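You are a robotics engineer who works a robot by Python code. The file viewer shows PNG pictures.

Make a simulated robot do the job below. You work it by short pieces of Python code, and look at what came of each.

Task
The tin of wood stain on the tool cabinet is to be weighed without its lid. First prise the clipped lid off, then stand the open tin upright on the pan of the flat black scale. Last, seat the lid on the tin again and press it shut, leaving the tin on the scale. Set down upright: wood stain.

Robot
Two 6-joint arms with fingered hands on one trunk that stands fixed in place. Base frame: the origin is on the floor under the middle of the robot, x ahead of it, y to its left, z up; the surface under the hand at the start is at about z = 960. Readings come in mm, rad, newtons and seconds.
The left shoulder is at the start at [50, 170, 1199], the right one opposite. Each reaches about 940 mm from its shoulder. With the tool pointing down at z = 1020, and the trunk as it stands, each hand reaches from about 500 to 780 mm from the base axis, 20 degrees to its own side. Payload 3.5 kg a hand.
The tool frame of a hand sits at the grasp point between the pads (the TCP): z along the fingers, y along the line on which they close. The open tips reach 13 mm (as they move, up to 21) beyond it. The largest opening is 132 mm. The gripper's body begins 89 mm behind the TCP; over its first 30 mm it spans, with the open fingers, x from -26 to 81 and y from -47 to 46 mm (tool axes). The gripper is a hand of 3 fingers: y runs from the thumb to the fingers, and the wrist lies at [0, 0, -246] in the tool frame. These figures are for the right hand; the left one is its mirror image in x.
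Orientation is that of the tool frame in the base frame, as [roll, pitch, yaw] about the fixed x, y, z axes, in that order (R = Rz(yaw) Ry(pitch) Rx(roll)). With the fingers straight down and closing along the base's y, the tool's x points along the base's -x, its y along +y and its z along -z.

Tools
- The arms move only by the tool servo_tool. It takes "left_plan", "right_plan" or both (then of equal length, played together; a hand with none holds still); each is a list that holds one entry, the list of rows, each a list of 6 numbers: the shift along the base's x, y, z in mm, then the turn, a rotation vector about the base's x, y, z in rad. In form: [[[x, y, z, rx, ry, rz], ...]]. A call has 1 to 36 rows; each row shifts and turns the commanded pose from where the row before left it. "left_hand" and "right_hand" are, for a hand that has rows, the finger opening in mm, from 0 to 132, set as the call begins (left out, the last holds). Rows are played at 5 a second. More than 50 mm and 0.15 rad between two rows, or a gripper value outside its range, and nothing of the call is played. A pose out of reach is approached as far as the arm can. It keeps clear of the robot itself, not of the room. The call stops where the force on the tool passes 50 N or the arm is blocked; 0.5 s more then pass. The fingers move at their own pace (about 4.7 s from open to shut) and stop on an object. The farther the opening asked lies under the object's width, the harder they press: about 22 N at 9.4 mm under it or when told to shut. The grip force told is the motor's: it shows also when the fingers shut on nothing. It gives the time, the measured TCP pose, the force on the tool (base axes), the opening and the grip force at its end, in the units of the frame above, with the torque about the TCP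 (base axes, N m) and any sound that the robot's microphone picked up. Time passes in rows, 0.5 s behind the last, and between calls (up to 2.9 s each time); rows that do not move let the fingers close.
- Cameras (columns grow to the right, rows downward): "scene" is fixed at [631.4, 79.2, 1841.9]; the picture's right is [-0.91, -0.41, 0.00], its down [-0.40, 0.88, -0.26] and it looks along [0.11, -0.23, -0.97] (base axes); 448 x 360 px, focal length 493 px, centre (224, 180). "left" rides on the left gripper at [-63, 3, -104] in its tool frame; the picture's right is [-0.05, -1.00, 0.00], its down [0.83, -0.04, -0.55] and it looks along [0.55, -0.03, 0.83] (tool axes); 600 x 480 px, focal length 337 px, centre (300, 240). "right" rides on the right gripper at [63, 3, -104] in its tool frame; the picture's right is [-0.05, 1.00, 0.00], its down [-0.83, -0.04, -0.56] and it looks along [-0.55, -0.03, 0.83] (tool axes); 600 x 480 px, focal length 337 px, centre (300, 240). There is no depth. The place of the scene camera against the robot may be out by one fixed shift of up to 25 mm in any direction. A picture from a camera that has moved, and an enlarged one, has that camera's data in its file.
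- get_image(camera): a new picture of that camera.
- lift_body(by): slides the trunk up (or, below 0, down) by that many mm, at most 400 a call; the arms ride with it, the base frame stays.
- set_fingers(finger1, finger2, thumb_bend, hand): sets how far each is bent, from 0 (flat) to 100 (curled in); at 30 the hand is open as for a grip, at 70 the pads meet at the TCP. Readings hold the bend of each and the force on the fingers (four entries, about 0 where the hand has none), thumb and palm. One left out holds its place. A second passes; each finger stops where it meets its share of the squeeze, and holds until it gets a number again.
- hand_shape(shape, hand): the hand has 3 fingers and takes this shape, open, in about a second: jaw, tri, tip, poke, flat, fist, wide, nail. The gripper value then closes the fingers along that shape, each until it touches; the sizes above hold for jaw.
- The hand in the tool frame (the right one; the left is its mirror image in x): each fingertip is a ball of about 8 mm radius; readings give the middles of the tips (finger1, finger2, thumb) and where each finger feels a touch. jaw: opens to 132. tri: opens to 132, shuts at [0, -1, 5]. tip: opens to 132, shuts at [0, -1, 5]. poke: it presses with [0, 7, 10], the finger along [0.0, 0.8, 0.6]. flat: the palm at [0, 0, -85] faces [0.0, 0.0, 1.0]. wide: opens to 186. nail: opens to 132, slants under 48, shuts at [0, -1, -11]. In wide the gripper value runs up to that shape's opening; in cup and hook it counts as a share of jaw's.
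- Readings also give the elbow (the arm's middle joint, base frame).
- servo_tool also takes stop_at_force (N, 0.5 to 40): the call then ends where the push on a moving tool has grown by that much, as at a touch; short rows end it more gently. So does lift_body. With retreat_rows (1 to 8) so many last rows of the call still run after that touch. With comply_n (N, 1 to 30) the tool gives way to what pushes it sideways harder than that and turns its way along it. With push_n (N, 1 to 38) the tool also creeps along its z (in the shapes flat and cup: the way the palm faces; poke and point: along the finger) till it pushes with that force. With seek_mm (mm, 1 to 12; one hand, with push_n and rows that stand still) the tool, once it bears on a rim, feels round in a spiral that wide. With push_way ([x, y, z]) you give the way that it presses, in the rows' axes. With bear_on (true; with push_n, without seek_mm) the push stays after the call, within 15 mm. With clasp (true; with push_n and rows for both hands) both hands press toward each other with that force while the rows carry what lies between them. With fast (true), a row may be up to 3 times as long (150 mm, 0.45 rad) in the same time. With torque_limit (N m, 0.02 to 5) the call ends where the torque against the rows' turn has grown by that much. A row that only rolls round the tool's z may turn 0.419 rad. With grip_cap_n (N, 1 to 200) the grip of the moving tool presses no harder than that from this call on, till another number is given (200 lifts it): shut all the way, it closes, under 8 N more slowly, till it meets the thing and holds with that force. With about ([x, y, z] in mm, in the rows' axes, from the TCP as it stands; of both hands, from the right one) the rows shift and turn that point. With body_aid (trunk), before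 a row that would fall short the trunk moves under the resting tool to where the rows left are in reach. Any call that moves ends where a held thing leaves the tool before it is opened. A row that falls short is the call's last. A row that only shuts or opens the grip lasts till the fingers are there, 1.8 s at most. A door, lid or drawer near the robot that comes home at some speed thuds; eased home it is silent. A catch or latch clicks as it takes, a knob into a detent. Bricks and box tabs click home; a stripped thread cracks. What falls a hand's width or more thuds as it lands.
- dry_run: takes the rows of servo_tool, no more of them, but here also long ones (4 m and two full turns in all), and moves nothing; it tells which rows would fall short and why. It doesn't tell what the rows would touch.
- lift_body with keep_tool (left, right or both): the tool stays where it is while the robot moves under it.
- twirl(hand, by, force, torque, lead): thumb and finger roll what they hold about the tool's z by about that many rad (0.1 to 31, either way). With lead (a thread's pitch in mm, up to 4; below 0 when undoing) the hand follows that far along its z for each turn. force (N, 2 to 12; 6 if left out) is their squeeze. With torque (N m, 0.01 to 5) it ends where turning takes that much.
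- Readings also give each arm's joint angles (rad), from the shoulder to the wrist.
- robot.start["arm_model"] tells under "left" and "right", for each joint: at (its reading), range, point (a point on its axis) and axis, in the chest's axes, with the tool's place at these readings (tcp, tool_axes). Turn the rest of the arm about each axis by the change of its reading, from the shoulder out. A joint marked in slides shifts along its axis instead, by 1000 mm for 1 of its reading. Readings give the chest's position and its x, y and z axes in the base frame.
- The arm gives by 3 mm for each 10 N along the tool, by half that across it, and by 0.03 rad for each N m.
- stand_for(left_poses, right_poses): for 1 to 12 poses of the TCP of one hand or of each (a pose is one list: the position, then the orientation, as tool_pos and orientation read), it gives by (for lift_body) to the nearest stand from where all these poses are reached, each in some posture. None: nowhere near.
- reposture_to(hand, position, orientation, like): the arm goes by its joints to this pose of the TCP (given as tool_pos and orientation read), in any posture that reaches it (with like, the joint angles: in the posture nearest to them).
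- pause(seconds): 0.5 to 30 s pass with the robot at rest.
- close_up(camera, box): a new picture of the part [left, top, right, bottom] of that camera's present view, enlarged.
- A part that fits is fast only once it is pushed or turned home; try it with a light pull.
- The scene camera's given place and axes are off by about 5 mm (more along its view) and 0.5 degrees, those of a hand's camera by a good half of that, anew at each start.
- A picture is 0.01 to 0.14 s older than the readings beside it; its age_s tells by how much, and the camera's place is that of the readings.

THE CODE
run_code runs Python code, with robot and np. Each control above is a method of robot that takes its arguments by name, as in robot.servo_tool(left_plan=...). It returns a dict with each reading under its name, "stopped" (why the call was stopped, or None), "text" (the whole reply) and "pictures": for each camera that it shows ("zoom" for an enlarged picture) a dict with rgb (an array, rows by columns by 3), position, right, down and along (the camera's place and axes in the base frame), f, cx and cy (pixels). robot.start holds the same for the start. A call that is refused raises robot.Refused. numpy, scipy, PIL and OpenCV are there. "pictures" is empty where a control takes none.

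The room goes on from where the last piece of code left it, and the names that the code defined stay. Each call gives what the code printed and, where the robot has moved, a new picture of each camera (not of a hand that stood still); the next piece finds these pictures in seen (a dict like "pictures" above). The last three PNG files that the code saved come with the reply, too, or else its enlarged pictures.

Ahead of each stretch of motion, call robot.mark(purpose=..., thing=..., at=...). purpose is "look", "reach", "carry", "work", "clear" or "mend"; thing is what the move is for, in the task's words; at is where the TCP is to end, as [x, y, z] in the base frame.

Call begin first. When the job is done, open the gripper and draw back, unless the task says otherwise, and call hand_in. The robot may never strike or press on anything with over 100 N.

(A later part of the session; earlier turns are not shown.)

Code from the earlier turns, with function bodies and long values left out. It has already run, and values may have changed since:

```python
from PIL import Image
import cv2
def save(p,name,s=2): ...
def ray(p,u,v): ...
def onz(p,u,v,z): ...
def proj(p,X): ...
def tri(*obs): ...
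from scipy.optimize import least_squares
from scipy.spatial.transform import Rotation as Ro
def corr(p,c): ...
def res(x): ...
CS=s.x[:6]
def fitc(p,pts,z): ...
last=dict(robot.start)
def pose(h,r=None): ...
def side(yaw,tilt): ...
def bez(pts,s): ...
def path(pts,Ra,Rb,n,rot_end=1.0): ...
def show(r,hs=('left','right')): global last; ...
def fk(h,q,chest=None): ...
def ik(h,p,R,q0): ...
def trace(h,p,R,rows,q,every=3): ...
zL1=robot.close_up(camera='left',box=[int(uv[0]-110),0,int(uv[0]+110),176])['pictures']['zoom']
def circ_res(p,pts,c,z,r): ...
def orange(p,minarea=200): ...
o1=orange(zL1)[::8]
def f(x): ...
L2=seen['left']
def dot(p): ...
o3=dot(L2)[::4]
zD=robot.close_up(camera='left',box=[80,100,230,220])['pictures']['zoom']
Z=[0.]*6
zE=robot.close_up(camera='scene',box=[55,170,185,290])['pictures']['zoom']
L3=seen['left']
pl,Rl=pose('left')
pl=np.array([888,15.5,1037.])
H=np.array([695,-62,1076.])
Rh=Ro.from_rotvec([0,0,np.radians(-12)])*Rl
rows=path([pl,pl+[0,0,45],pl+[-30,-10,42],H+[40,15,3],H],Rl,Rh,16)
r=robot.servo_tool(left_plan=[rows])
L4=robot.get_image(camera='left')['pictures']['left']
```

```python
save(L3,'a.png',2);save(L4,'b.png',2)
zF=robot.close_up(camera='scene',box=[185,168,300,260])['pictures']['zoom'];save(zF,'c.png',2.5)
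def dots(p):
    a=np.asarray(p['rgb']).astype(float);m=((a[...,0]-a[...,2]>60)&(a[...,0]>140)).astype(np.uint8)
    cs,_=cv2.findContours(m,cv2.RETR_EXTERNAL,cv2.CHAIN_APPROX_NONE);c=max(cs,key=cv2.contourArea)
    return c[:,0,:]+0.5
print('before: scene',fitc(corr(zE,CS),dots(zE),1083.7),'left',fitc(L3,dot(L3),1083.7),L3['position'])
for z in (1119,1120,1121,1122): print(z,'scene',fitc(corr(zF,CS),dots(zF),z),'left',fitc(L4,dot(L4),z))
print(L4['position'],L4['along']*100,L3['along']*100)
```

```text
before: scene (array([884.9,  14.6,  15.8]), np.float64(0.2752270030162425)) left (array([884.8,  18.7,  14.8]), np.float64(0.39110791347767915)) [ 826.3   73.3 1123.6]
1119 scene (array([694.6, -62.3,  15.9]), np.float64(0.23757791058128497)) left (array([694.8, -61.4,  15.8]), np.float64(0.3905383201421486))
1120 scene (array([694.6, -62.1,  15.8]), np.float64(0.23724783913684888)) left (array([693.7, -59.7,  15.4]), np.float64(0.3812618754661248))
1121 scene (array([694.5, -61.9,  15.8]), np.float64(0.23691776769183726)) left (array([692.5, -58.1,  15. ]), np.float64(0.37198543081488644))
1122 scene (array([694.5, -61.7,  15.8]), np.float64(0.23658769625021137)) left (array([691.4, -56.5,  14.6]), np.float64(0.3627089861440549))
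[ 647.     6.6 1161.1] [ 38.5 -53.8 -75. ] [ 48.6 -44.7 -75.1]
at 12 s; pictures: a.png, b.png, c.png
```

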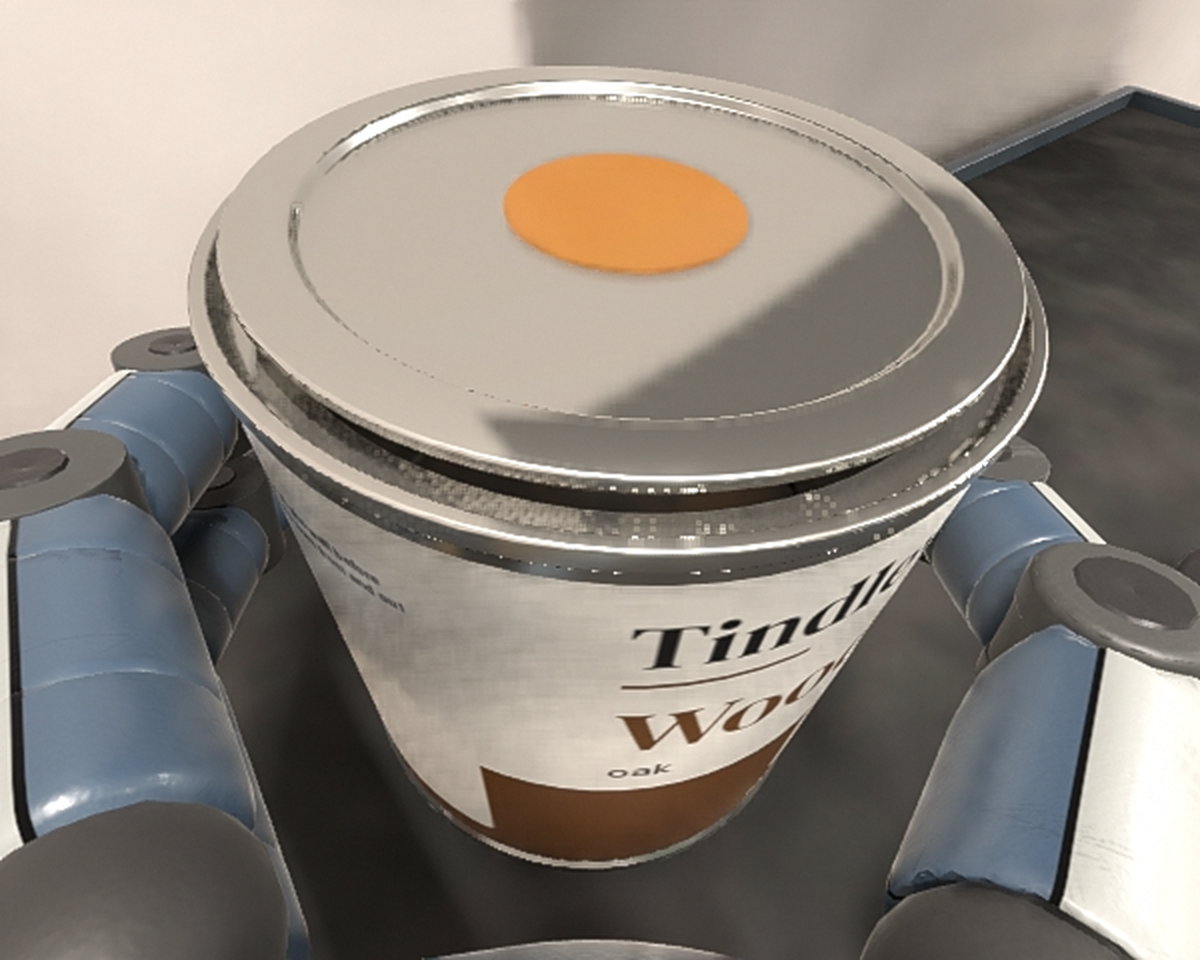

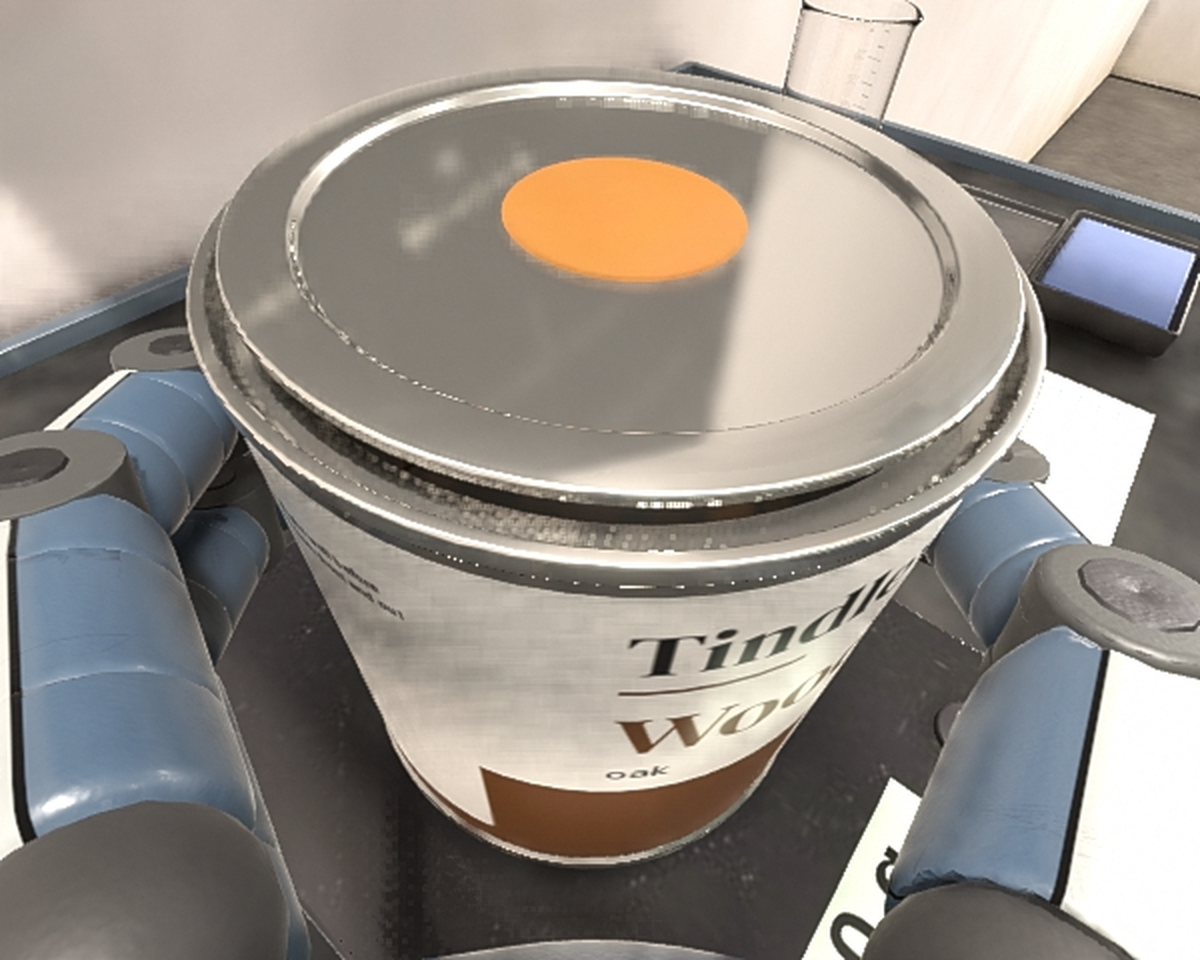

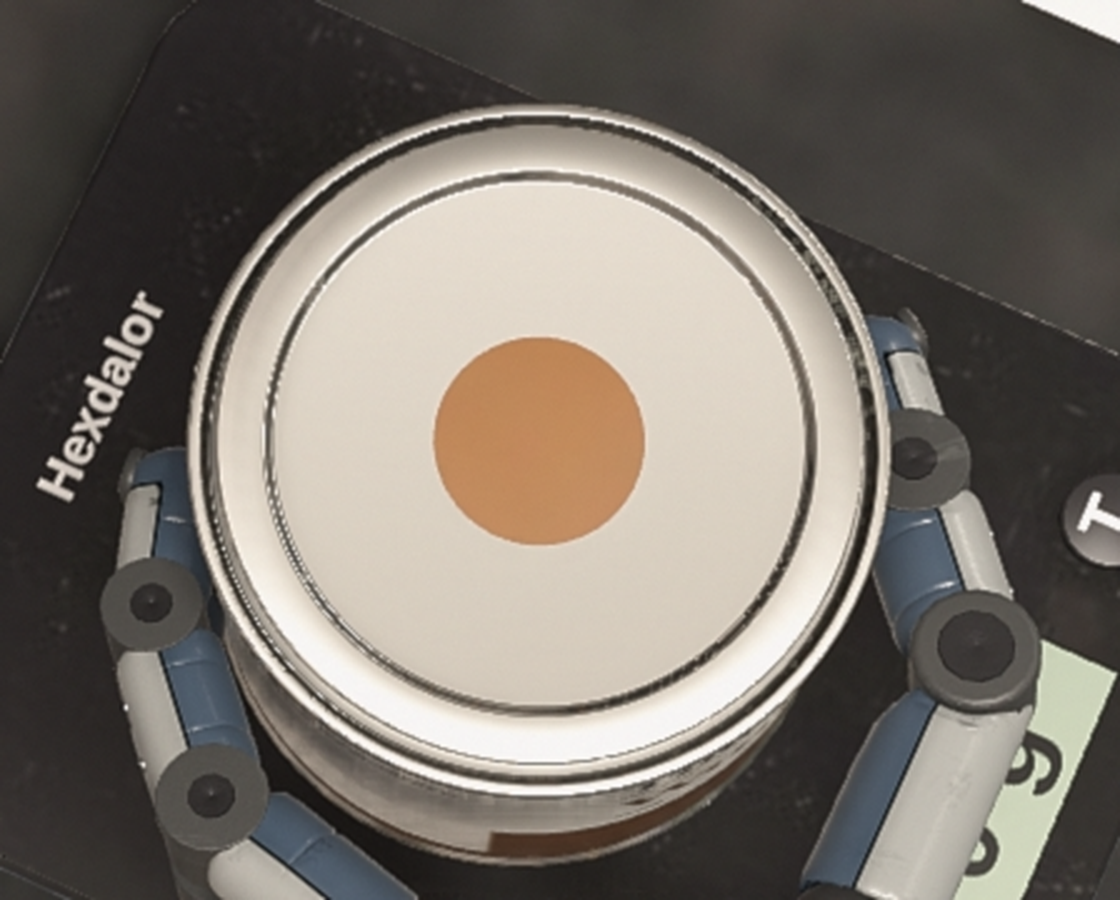

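```python
def down(yaw): return Ro.from_rotvec([0,0,np.radians(yaw)])*Ro.from_matrix(np.diag([-1.,1,-1]))
pr,Rr=pose('right')
RD=down(-52)
LID=np.array([694.3,-61.5,1120.5])
hov=np.r_[LID[:2]+0.8*RD.as_matrix()[:2,1],1143]
rows=path([pr,[680,-110,1180],hov+[0,0,30],hov],Rr,RD,14,rot_end=0.85)
d=robot.dry_run(right_plan=[rows+[[0,0,-16,0,0,0],[0,0,55,0,0,0]]]);print(d['text'])
if d['text'].startswith('every row'):
    robot.mark(purpose='reach',thing='lid',at=[hov[0],hov[1],1129])
    r=robot.servo_tool(right_plan=[rows],right_hand=98);show(r)
```

```text
every row is in reach
right fingertips at the last pose, as now bent (base frame): [[745.0, -5.0, 1178.0], [760.0, -24.0, 1178.0], [635.0, -106.0, 1179.0]]
t 15.9 stopped None
  left_tool_pos: [694.4, -61.4, 1074.7]
  left_orientation: [3.136, 1.311, 2.232]
  left_contact_force: [-0.8, 0.1, -7.2]
  left_torque: [0.0, 0.03, 0.01]
  left_opening: 98.2
  left_grasp_force: 21.6
  left_shape: jaw
  left_bend: [41.0, 41.0, 40.0]
  left_finger forces: [10.6, 11.5, 0.0, 0.0, 22.3, 0.0]
  left_fingertips: [[-12.0, 55.6, 6.4], [11.9, 55.5, 6.5], [0.5, -59.6, 5.2]]
  left_touch: [[-10.4, 50.2, 5.5], [11.4, 51.0, 4.9], [-0.1, -53.9, 2.2]]
  left_joint angles: [-0.089, 1.452, 0.0, 0.084, 1.325, -0.813, 0.082]
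  left_elbow: [447.5, 135.3, 1151.0]
  right_tool_pos: [693.9, -60.3, 1144.3]
  right_orientation: [-3.137, 0.0, 2.235]
  right_contact_force: [1.4, 0.5, 1.2]
  right_torque: [0.0, 0.01, -0.01]
  right_opening: 98.1
  right_grasp_force: 0.1
  right_shape: jaw
  right_bend: [40.0, 40.0, 41.0]
  right_finger forces: [0.1, 0.1, 0.1, 0.0, 0.1, 0.0]
  right_fingertips: [[12.3, 57.2, 5.6], [-11.8, 56.6, 6.3], [-0.3, -57.3, 4.9]]
  right_joint angles: [-0.171, 1.859, 0.0, 0.262, -0.003, -1.861, -0.494]
  right_elbow: [598.0, -76.3, 1366.4]
  right joints allow a turn about the tool's z of: [3.491, -2.443]
  trunk travel left (down, up): [-684.0, 26.0]
  chest position: [0.2, -0.5, 1197.9]
at 16 s; pictures: scene, right
```

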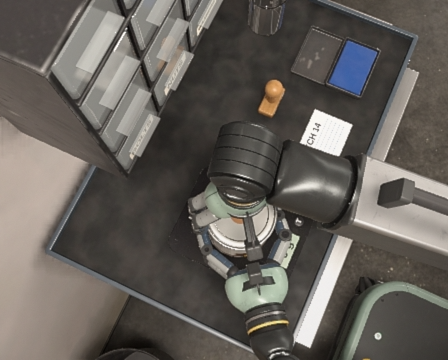

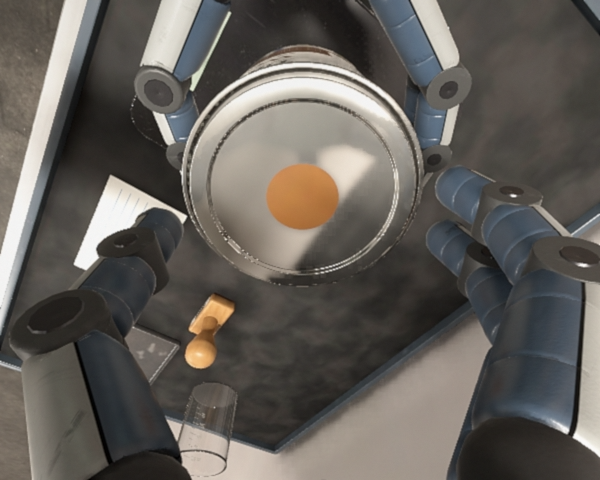

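```python
R1=robot.get_image(camera='right')['pictures']['right']
L5=robot.get_image(camera='left')['pictures']['left']
pr,Rr=pose('right')
for z in (1118,1119,1120,1121):
    c,e=fitc(R1,dots(robot.close_up(camera='right',box=[0,0,600,480])['pictures']['zoom']) if 0 else dots(R1),z); print(z,c,e,Rr.inv().apply(np.r_[c[:2],z]-pr))
def overlay(p,pts,name,s=2,circles=()):
    im=cv2.resize(np.asarray(p['rgb']).astype(np.uint8),None,fx=s,fy=s,interpolation=cv2.INTER_CUBIC)
    for X in pts:
        uv=proj(p,X)*s;dist=(np.array(X)-p['position'])@p['along']
        cv2.circle(im,(int(uv[0]),int(uv[1])),int(8*p['f']*s/dist),(255,0,0),1);cv2.circle(im,(int(uv[0]),int(uv[1])),2,(255,0,0),-1)
    for c,r in circles:
        th=np.linspace(0,2*np.pi,60)
        for uv in proj(p,np.c_[c[0]+r*np.cos(th),c[1]+r*np.sin(th),np.full_like(th,c[2])])*s: cv2.circle(im,(int(uv[0]),int(uv[1])),2,(0,255,0),-1)
    Image.fromarray(im).save(name)
tips=pr+Rr.apply(last['right_fingertips'])
overlay(R1,tips,'a.png',2,[(LID,48.7)]);overlay(L5,tips,'b.png',2,[(LID,48.7)])
```

```text
1118 [697.4 -61.5  15.6] 0.3184015002874432 [-3.1  2.1 26.3]
1119 [697.1 -61.1  15.5] 0.31596351024538727 [-2.6  2.2 25.3]
1120 [696.8 -60.7  15.4] 0.3135255202180858 [-2.1  2.2 24.3]
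1121 [696.5 -60.3  15.2] 0.31108753016335555 [-1.6  2.2 23.3]
at 16 s; pictures: a.png, b.png
```

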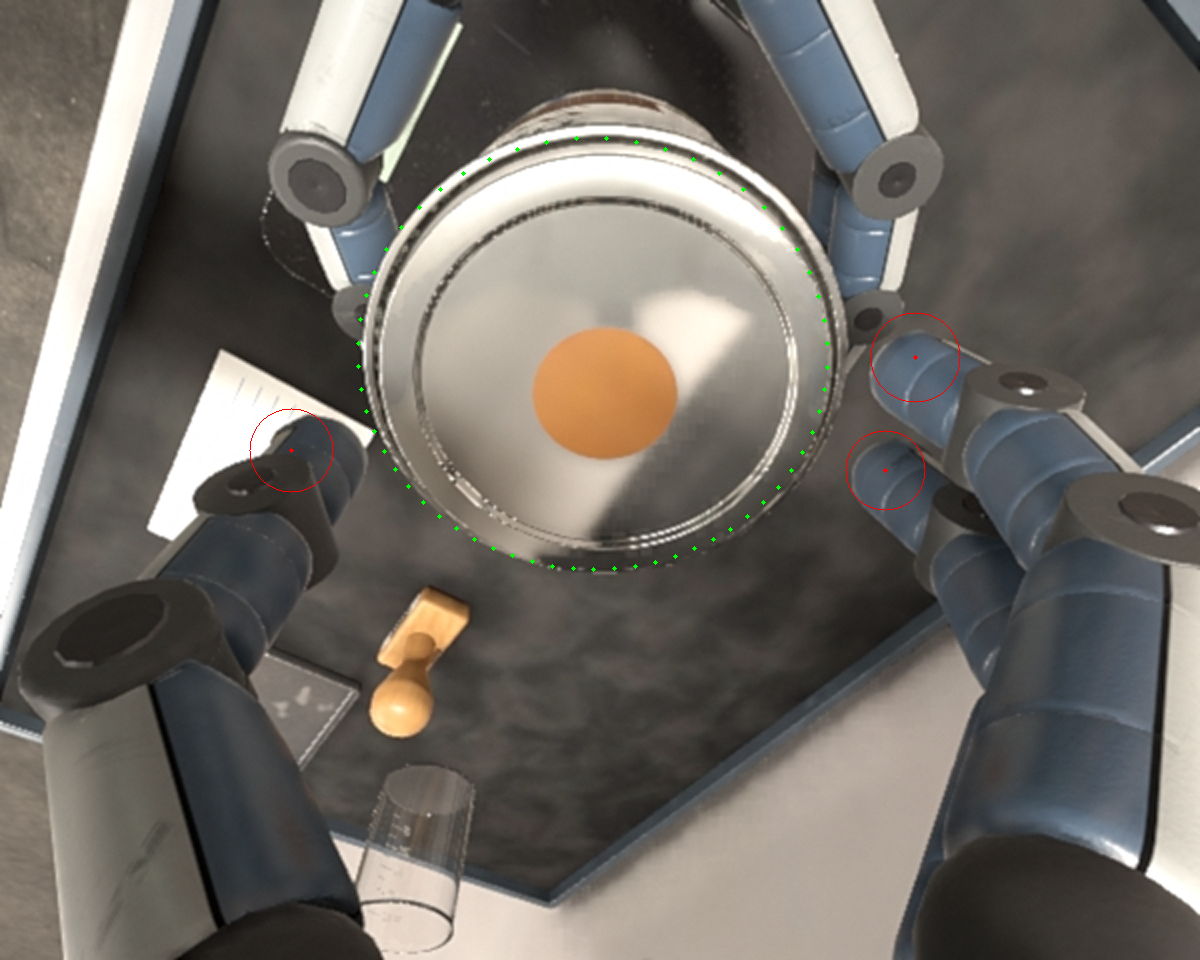

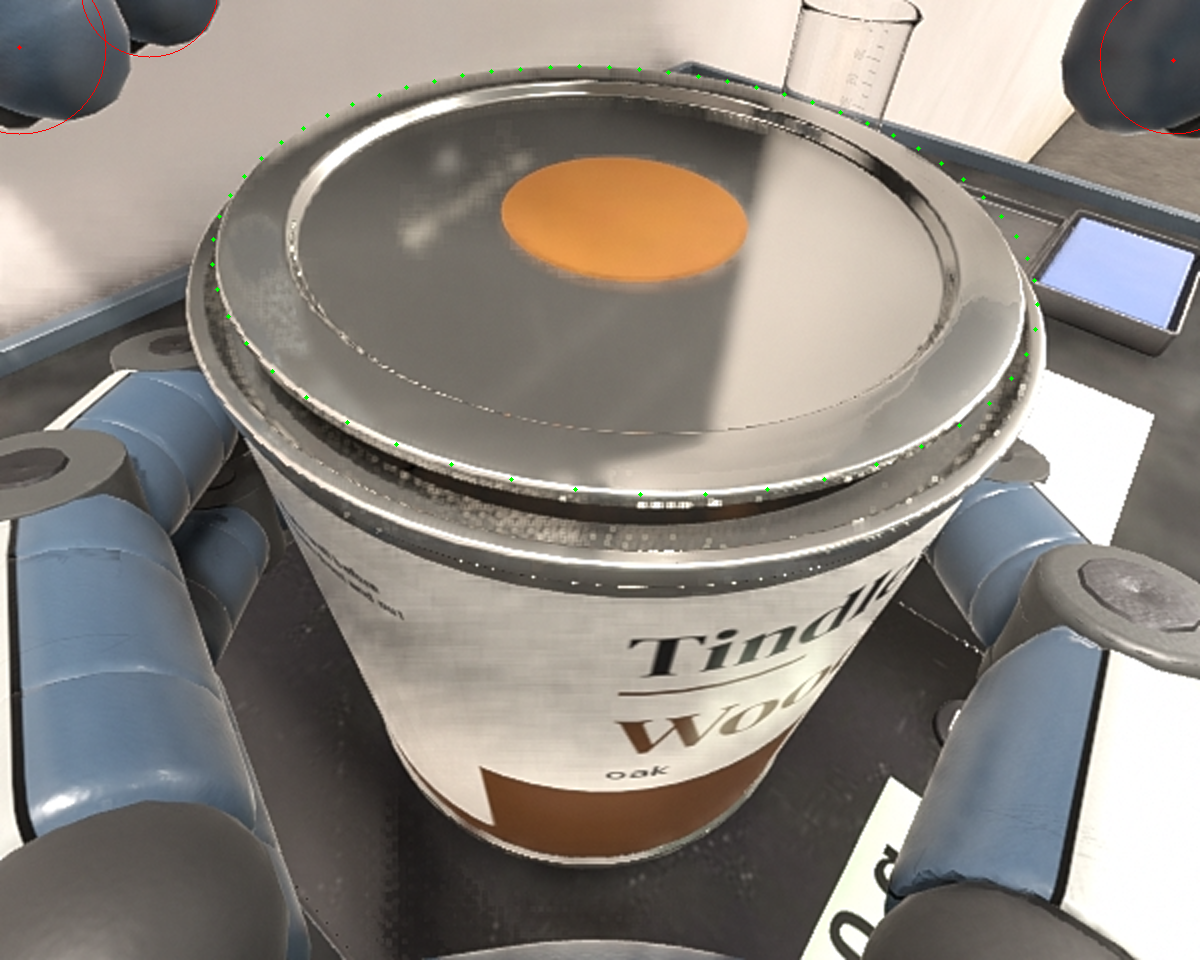

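```python
rows=[[0,0,-d,0,0,0] for d in (3,4,3,2,1.5,1,1,1,1,1,1)]
r=robot.servo_tool(right_plan=[rows],stop_at_force=3);show(r)
def tipsview(name='a.png'):
    a=robot.close_up(camera='left',box=[10,30,185,170])['pictures']['zoom']
    b=robot.close_up(camera='left',box=[425,55,600,195])['pictures']['zoom']
    Image.fromarray(np.hstack([a['rgb'],b['rgb']]).astype(np.uint8)).resize((1800,720),Image.LANCZOS).save(name)
tipsview()
```

```text
t 18.5 stopped None
  left_tool_pos: [694.5, -61.4, 1074.2]
  left_orientation: [3.129, 1.31, 2.223]
  left_contact_force: [1.5, 0.1, -10.7]
  left_torque: [0.04, -0.07, -0.01]
  left_opening: 98.2
  left_grasp_force: 22.2
  left_shape: jaw
  left_bend: [41.0, 41.0, 40.0]
  left_finger forces: [10.7, 11.9, 0.1, 0.0, 22.2, 0.1]
  left_fingertips: [[-12.0, 55.6, 6.4], [11.9, 55.5, 6.5], [0.5, -59.6, 5.2]]
  left_touch: [[-10.9, 50.3, 5.0], [12.3, 50.9, 4.5], [0.6, -53.4, 3.2]]
  left_joint angles: [-0.091, 1.452, 0.0, 0.084, 1.325, -0.812, 0.079]
  left_elbow: [447.5, 135.3, 1151.0]
  right_tool_pos: [693.6, -60.1, 1125.7]
  right_orientation: [-3.135, 0.002, 2.235]
  right_contact_force: [-0.8, -0.4, 1.6]
  right_torque: [-0.05, 0.05, -0.02]
  right_opening: 99.2
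  right_grasp_force: 0.0
  right_shape: jaw
  right_bend: [40.0, 40.0, 41.0]
  right_finger forces: [0.1, 0.3, 0.1, 0.1, 2.0, 0.1]
  right_fingertips: [[12.3, 57.2, 5.6], [-11.8, 56.6, 6.3], [0.3, -59.0, 3.6]]
  right_touch: [-, -, [-0.8, -53.1, 8.9]]
  right_joint angles: [-0.171, 1.833, 0.0, 0.257, -0.005, -1.836, -0.494]
  right_elbow: [600.2, -75.0, 1349.7]
  right joints allow a turn about the tool's z of: [3.491, -2.443]
  trunk travel left (down, up): [-684.0, 26.0]
  chest position: [0.2, -0.5, 1197.9]
at 19 s; pictures: scene, right, a.png
```

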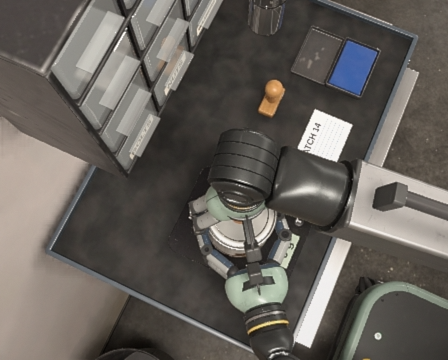

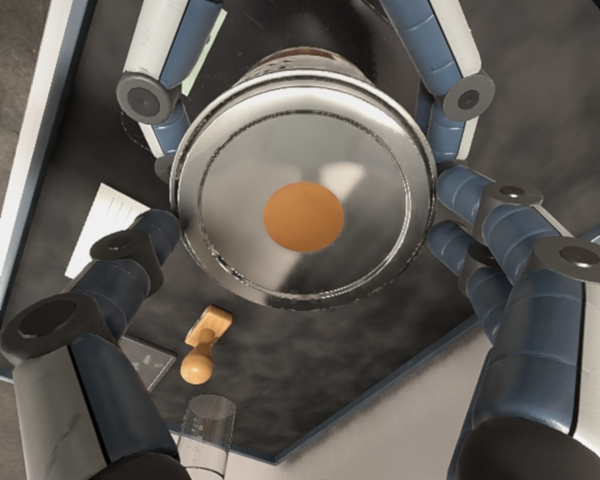

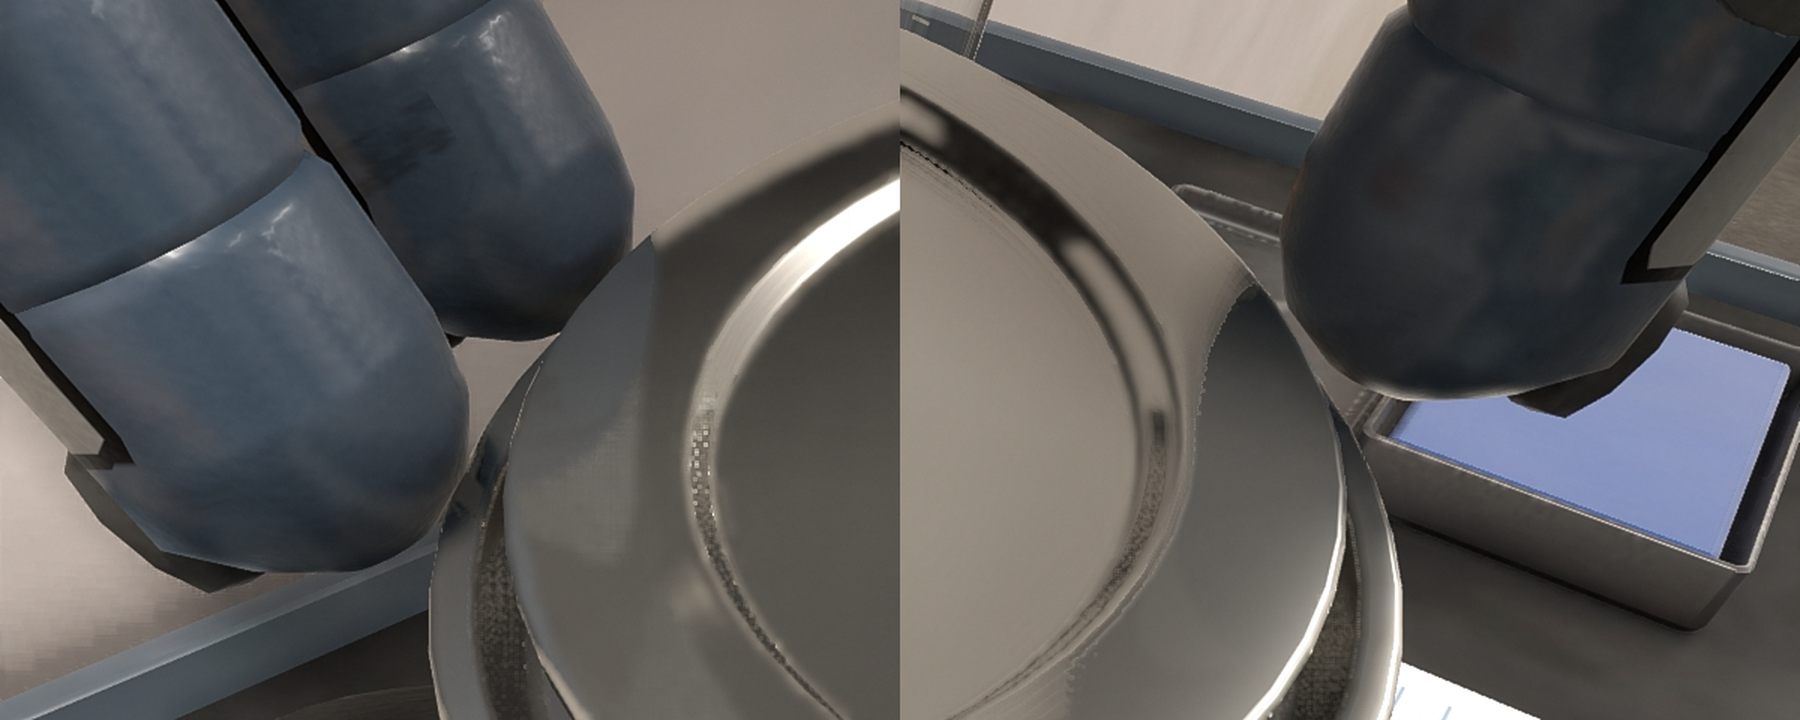

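```python
ey=RD.as_matrix()[:,1];ex=RD.as_matrix()[:,0]
d=-1.0*ey+[0,0,2.7]
r=robot.servo_tool(right_plan=[[list(d)+[0,0,0]]]);show(r,['right'])
r=robot.servo_tool(right_plan=[[Z]],right_hand=80);show(r)
tipsview()
```

```text
t 19.4 stopped None
  right_tool_pos: [694.3, -61.3, 1127.6]
  right_orientation: [-3.135, 0.002, 2.235]
  right_contact_force: [-1.0, -0.1, 2.4]
  right_torque: [-0.03, 0.06, 0.0]
  right_opening: 97.9
  right_grasp_force: 4.2
  right_shape: jaw
  right_bend: [41.0, 41.0, 41.0]
  right_finger forces: [1.2, 1.1, 0.0, 0.1, 3.2, 0.0]
  right_fingertips: [[11.8, 56.1, 6.1], [-11.4, 56.3, 5.6], [0.2, -56.5, 4.5]]
  right_touch: [[9.9, 50.7, 8.6], [-10.5, 49.8, 7.8], [-0.8, -51.9, 9.8]]
  right_joint angles: [-0.169, 1.834, 0.0, 0.257, -0.005, -1.84, -0.494]
  right_elbow: [600.4, -75.2, 1346.1]
  right joints allow a turn about the tool's z of: [3.491, -2.443]
  trunk travel left (down, up): [-684.0, 26.0]
  chest position: [0.2, -0.5, 1197.9]
t 20.3 stopped None
  left_tool_pos: [696.1, -62.4, 1074.4]
  left_orientation: [3.123, 1.31, 2.214]
  left_contact_force: [-0.9, 0.2, -12.6]
  left_mean force: [0.12, 0.08, -10.87]
  left_torque: [0.08, -0.11, 0.0]
  left_opening: 98.1
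  left_grasp_force: 22.2
  left_shape: jaw
  left_bend: [41.0, 41.0, 40.0]
  left_finger forces: [10.4, 11.5, 0.1, 0.0, 22.7, 0.1]
  left_fingertips: [[-12.0, 55.6, 6.4], [11.9, 55.5, 6.5], [0.5, -59.6, 5.2]]
  left_touch: [[-10.2, 49.9, 5.5], [12.2, 49.9, 4.7], [0.3, -53.5, 3.1]]
  left_joint angles: [-0.091, 1.45, 0.0, 0.084, 1.325, -0.812, 0.077]
  left_elbow: [447.5, 135.3, 1151.0]
  right_tool_pos: [693.6, -59.9, 1129.1]
  right_orientation: [-3.135, 0.002, 2.235]
  right_contact_force: [0.5, 0.7, 3.6]
  right_mean force: [-0.27, 0.06, 2.42]
  right_torque: [-0.06, 0.08, 0.01]
  right_opening: 91.5
  right_grasp_force: 5.0
  right_shape: jaw
  right_bend: [43.0, 42.0, 42.0]
  right_finger forces: [0.9, 1.2, 0.0, 0.1, 2.7, 0.1]
  right_fingertips: [[12.4, 53.2, 5.9], [-11.8, 54.0, 5.2], [-0.4, -52.1, 3.8]]
  right_touch: [[10.0, 48.8, 9.7], [-10.5, 48.4, 9.8], [-0.5, -52.2, 12.1]]
  right_joint angles: [-0.171, 1.836, 0.0, 0.257, -0.005, -1.841, -0.494]
  right_elbow: [595.7, -77.1, 1348.4]
  right joints allow a turn about the tool's z of: [3.491, -2.443]
  trunk travel left (down, up): [-684.0, 26.0]
  chest position: [0.2, -0.5, 1197.9]
at 20 s; pictures: scene, right, a.png
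```

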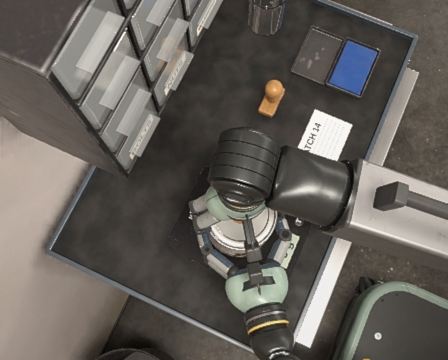

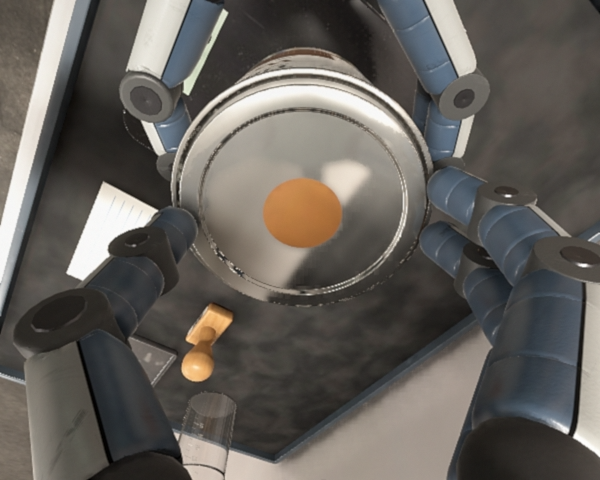

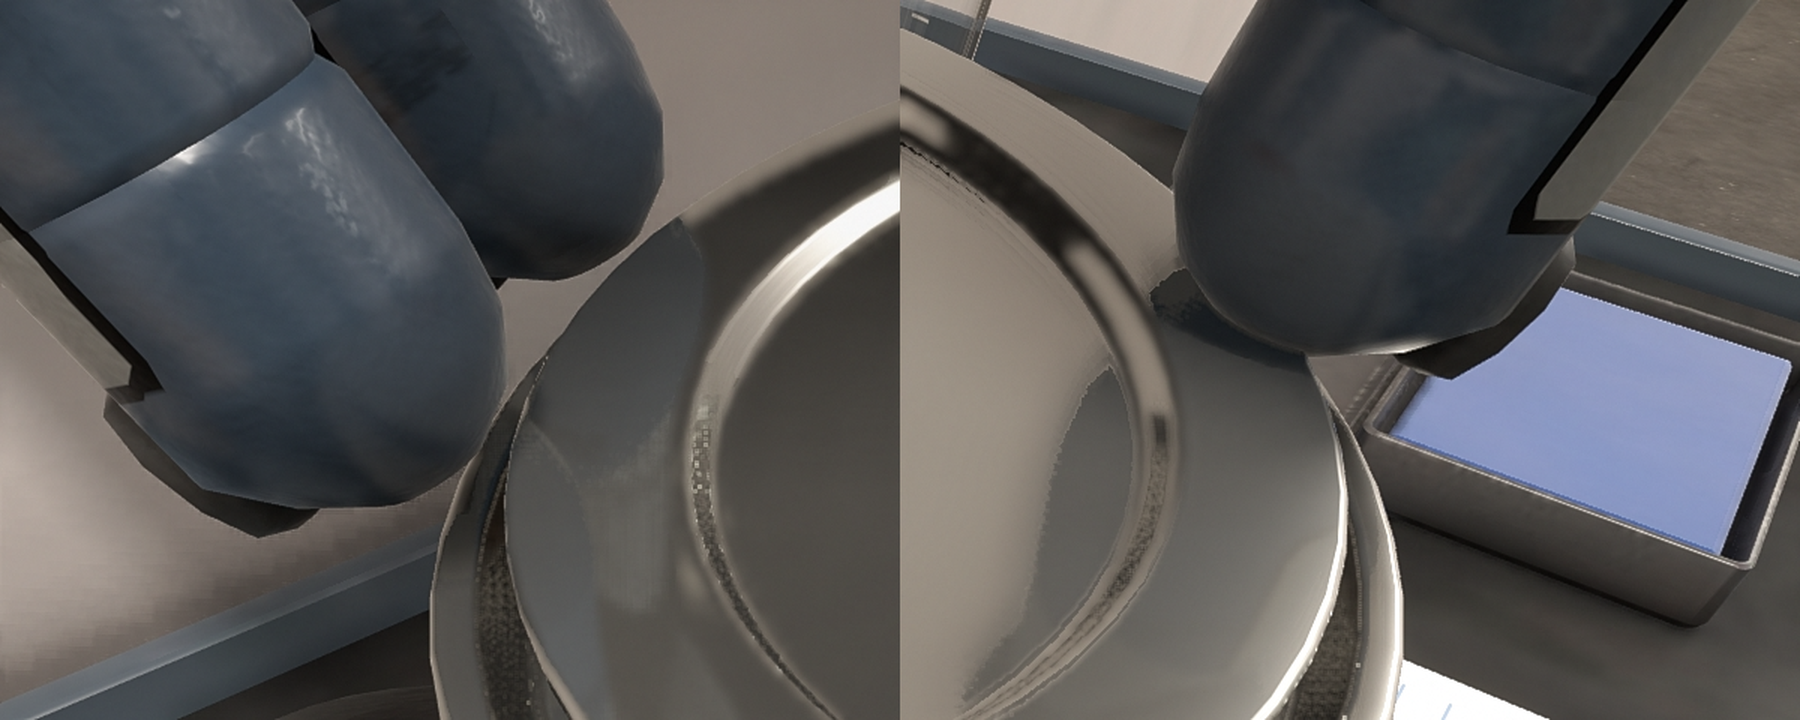

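```python
def rview(name='b.png'):
    a=robot.close_up(camera='right',box=[140,180,240,260])['pictures']['zoom']
    b=robot.close_up(camera='right',box=[365,160,490,260])['pictures']['zoom']
    Image.fromarray(np.hstack([a['rgb'],b['rgb']]).astype(np.uint8)).resize((1800,720),Image.LANCZOS).save(name)
rview()
R2=robot.get_image(camera='right')['pictures']['right']
L6=robot.get_image(camera='left')['pictures']['left']
pr,Rr=pose('right')
tips=pr+Rr.apply(last['right_fingertips'])
for z in (1118,1119,1120):
    c,e=fitc(R2,dots(R2),z); print(z,c,e,Rr.inv().apply(np.r_[c[:2],z]-pr))
overlay(L6,tips,'a.png',2,[(LID,48.7)])
zG=robot.close_up(camera='scene',box=[185,180,300,272])['pictures']['zoom'];save(zG,'c.png',2)
```

```text
1118 [695.6 -61.1  15.3] 0.3177863109692307 [-2.1  0.9 11.1]
1119 [695.3 -60.6  15.1] 0.31500845856893456 [-1.6  1.  10.1]
1120 [695.  -60.1  15. ] 0.31223060617914733 [-1.   1.   9.1]
at 20 s; pictures: b.png, a.png, c.png
```

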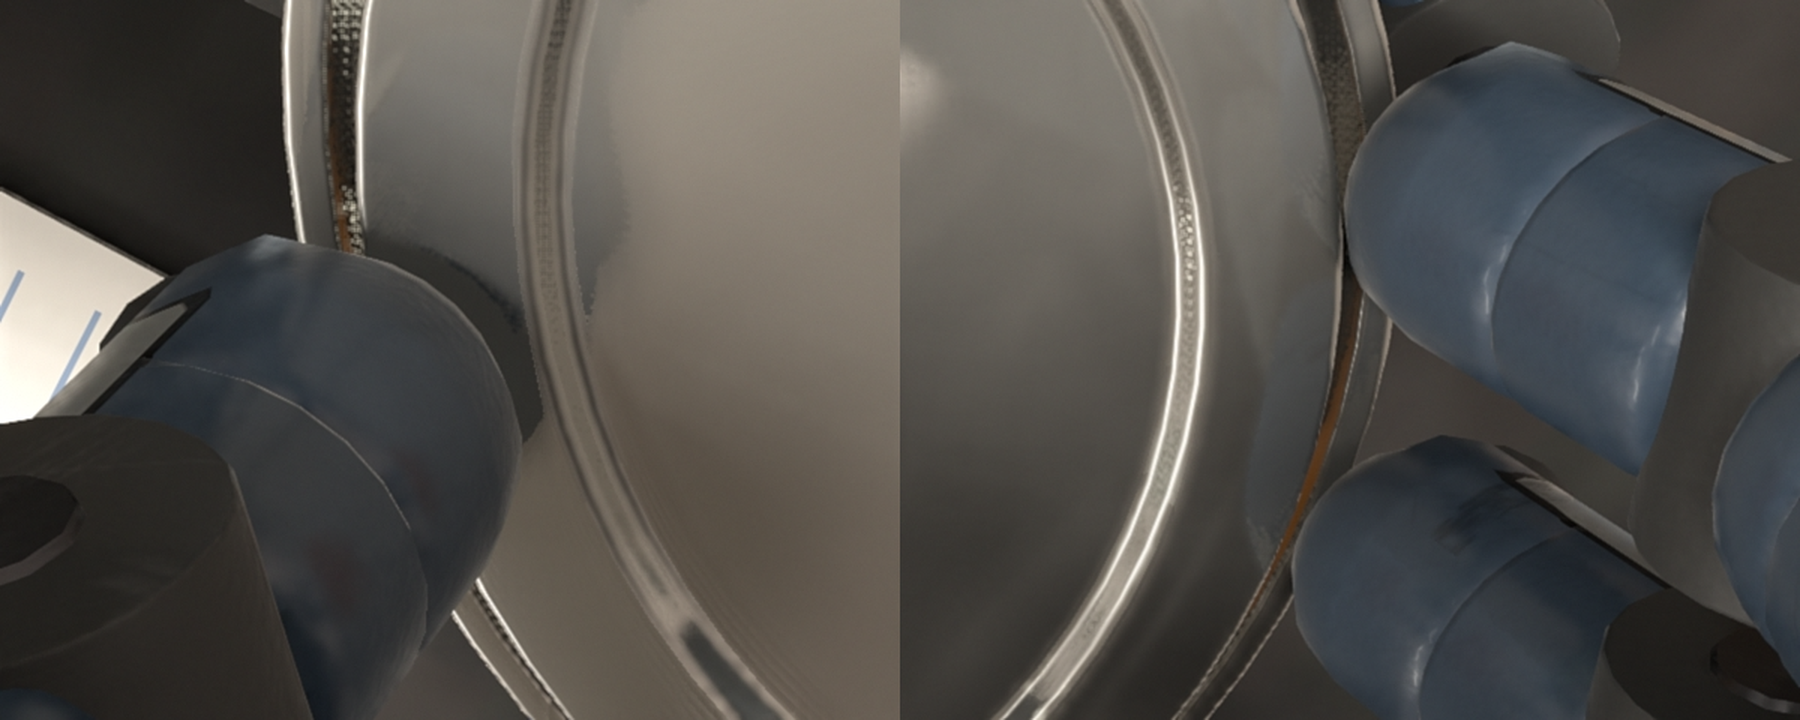

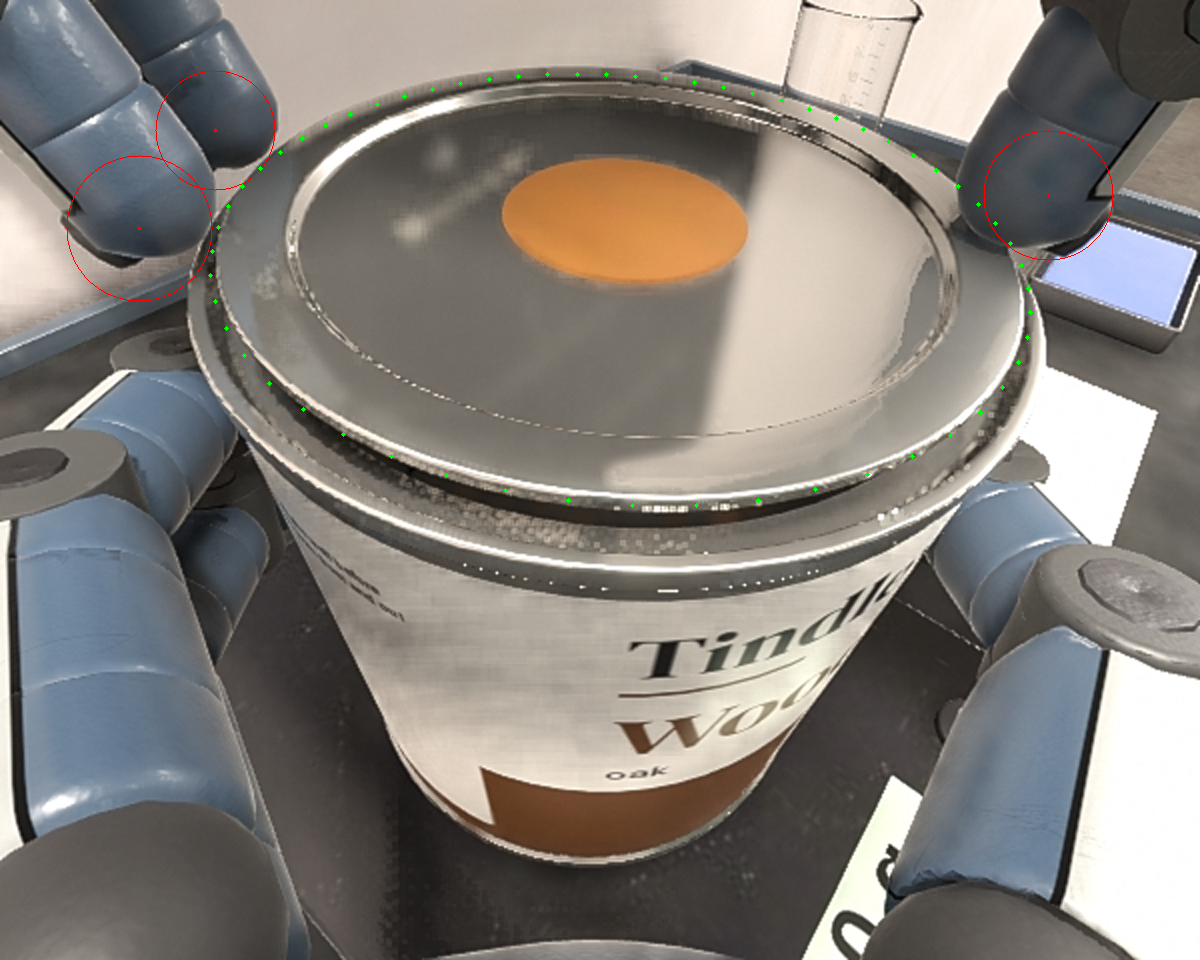

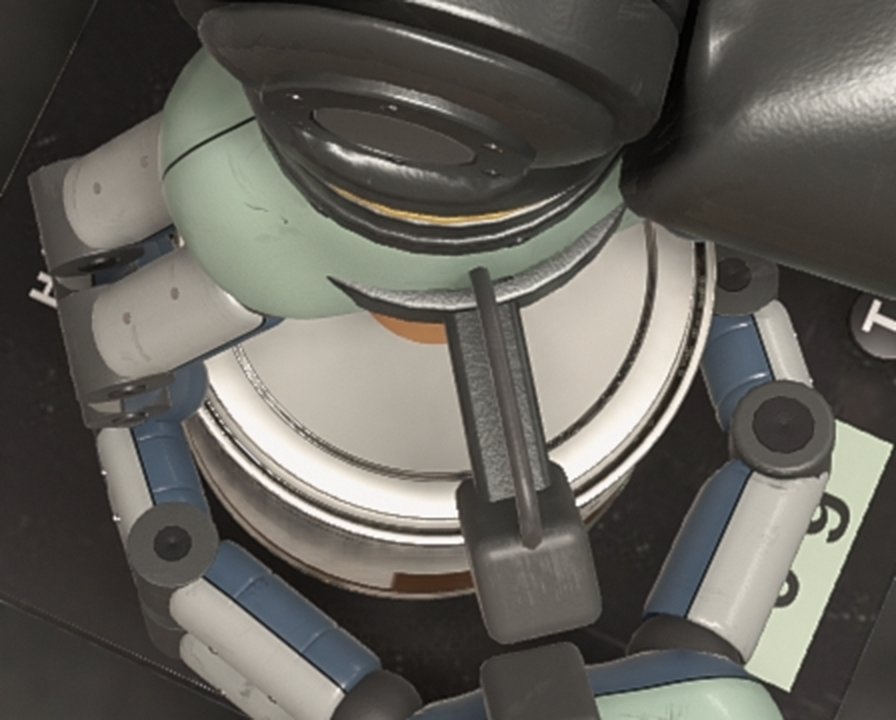

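```python
def circ3(c,n,r,h=0,N=720):
    n=n/np.linalg.norm(n);a=np.cross(n,[1,0,0]);a/=np.linalg.norm(a);b=np.cross(n,a)
    th=np.linspace(0,2*np.pi,N);return c+h*n+r*(np.outer(np.cos(th),a)+np.outer(np.sin(th),b))
def rad_res(p,pts,c,n,r,h):
    out=[]
    for u,v in pts:
        o,d=ray(p,u,v);t=((c+h*n-o)@n)/(d@n);out.append(np.linalg.norm(o+t*d-c-h*n)-r)
    return out
def zl_(x,y): return (10+x*175/900,30+y*175/900) if x<900 else (425+(x-900)*175/900,55+y*175/900)
edge=[zl_(*a) for a in [(507,500),(525,395),(580,310),(670,222),(780,155),(895,103),(522,625),(560,715),(905,35),(1020,85),(1150,168),(1325,392),(1343,490),(1325,600),(1258,715)]]+[(u/2,v/2) for u,v in[(570,67),(700,77),(450,76),(660,499),(500,480),(800,486),(380,432),(900,450)]]
od=dot(L6)[::8]
def f(x):
    n=np.array([x[3],x[4],1]);n/=np.linalg.norm(n)
    return rad_res(L6,edge,x[:3],n,48.5,0)+list(0.7*np.array(rad_res(L6,od,x[:3],n,x[5],x[6])))
s=least_squares(f,[694,-61,1120,0,0,15.7,-1]);print(np.round(s.x,3).tolist(),np.abs(s.fun).max())
c=s.x[:3];n=np.array([s.x[3],s.x[4],1]);n/=np.linalg.norm(n);print('tilt along ex, ey',round(n@ex,4),round(n@ey,4))
for name,uv,xx in(('f1',(355,355),12),('f2',(535,158),-12),('th',(1335,198),0),('f1 old',(320,420),12),('f2 old',(505,215),-12),('th old',(1440,245),0)):
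    o,d=ray(L6,*zl_(*uv));t=(xx-(o-c)@ex)/(d@ex);X=o+t*d-c
    print(name,'y',round(X@ey,1),'h',round(X@n,1),'mm/px',round(t*(d@L6['along'])/336.9*175/900,4))
```

```text
[694.89, -62.474, 1120.682, -0.015, 0.004, 15.681, -1.415] 0.7244199536504183
tilt along ex, ey 0.0122 -0.0097
f1 y 52.3 h 3.7 mm/px 0.043
f2 y 54.0 h 2.2 mm/px 0.0526
th y -49.0 h 5.3 mm/px 0.0487
f1 old y 55.2 h 0.5 mm/px 0.0443
f2 old y 56.7 h -0.8 mm/px 0.0539
th old y -55.4 h 3.3 mm/px 0.0497
at 20 s; pictures: none, as the robot has not moved
```

```python
robot.mark(purpose='mend',thing='lid',at=[694,-61,1122.5])
d=-0.6*ey+np.array([0,0,-6.0]);w=-0.025*ex
rows=[Z,list(np.r_[d*0.25,w*0.3]),list(np.r_[d*0.5,w*0.4]),list(np.r_[d*0.25,w*0.3])]
r=robot.servo_tool(right_plan=[rows],right_hand=106);show(r,['right'])
tipsview('b.png')
r=robot.servo_tool(right_plan=[[Z]],right_hand=84);show(r)
tipsview()
```

```text
t 22.4 stopped None
  right_tool_pos: [692.0, -62.2, 1122.2]
  right_orientation: [3.119, -0.001, 2.234]
  right_contact_force: [-0.4, -0.5, -0.7]
  right_torque: [0.0, -0.03, 0.02]
  right_opening: 105.6
  right_grasp_force: 0.1
  right_shape: jaw
  right_bend: [38.0, 38.0, 38.0]
  right_finger forces: [0.0, 0.0, 0.1, 0.0, 0.1, 0.0]
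  right_fingertips: [[12.4, 60.8, 5.6], [-11.8, 61.2, 5.6], [0.2, -61.9, 4.3]]
  right_joint angles: [-0.164, 1.829, 0.0, 0.25, 0.012, -1.81, -0.496]
  right_elbow: [591.8, -83.3, 1342.5]
  right joints allow a turn about the tool's z of: [3.491, -2.443]
  trunk travel left (down, up): [-684.0, 26.0]
  chest position: [0.2, -0.5, 1197.9]
t 23.4 stopped None
  left_tool_pos: [694.4, -62.0, 1075.4]
  left_orientation: [3.135, 1.311, 2.228]
  left_contact_force: [0.9, -0.2, -8.5]
  left_mean force: [0.41, 0.2, -8.88]
  left_torque: [0.05, -0.01, 0.06]
  left_opening: 98.1
  left_grasp_force: 22.5
  left_shape: jaw
  left_bend: [41.0, 41.0, 40.0]
  left_finger forces: [11.0, 12.0, 0.0, 0.0, 22.2, 0.0]
  left_fingertips: [[-12.0, 55.6, 6.4], [11.9, 55.5, 6.5], [0.5, -59.6, 5.2]]
  left_touch: [[-11.0, 50.2, 4.9], [11.6, 51.1, 4.9], [-0.4, -53.7, 2.2]]
  left_joint angles: [-0.091, 1.452, 0.0, 0.084, 1.325, -0.812, 0.08]
  left_elbow: [447.5, 135.3, 1151.0]
  right_tool_pos: [691.9, -62.6, 1122.3]
  right_orientation: [3.12, 0.0, 2.235]
  right_contact_force: [-0.8, 0.1, 0.2]
  right_mean force: [-0.64, -0.01, 0.37]
  right_torque: [-0.02, 0.04, -0.07]
  right_opening: 96.0
  right_grasp_force: 22.0
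  right_shape: jaw
  right_bend: [41.0, 41.0, 41.0]
  right_finger forces: [10.3, 9.8, 0.0, 0.0, 20.8, 0.0]
  right_fingertips: [[12.3, 55.4, 5.6], [-12.0, 56.1, 6.5], [-0.4, -57.3, 4.4]]
  right_touch: [[10.3, 49.9, 6.6], [-11.0, 51.5, 5.9], [-1.4, -52.0, 5.5]]
  right_joint angles: [-0.164, 1.829, 0.0, 0.25, 0.01, -1.812, -0.496]
  right_elbow: [595.2, -81.2, 1342.1]
  right joints allow a turn about the tool's z of: [3.491, -2.443]
  trunk travel left (down, up): [-684.0, 26.0]
  chest position: [0.2, -0.5, 1197.9]
at 23 s; pictures: scene, right, b.png, a.png
```

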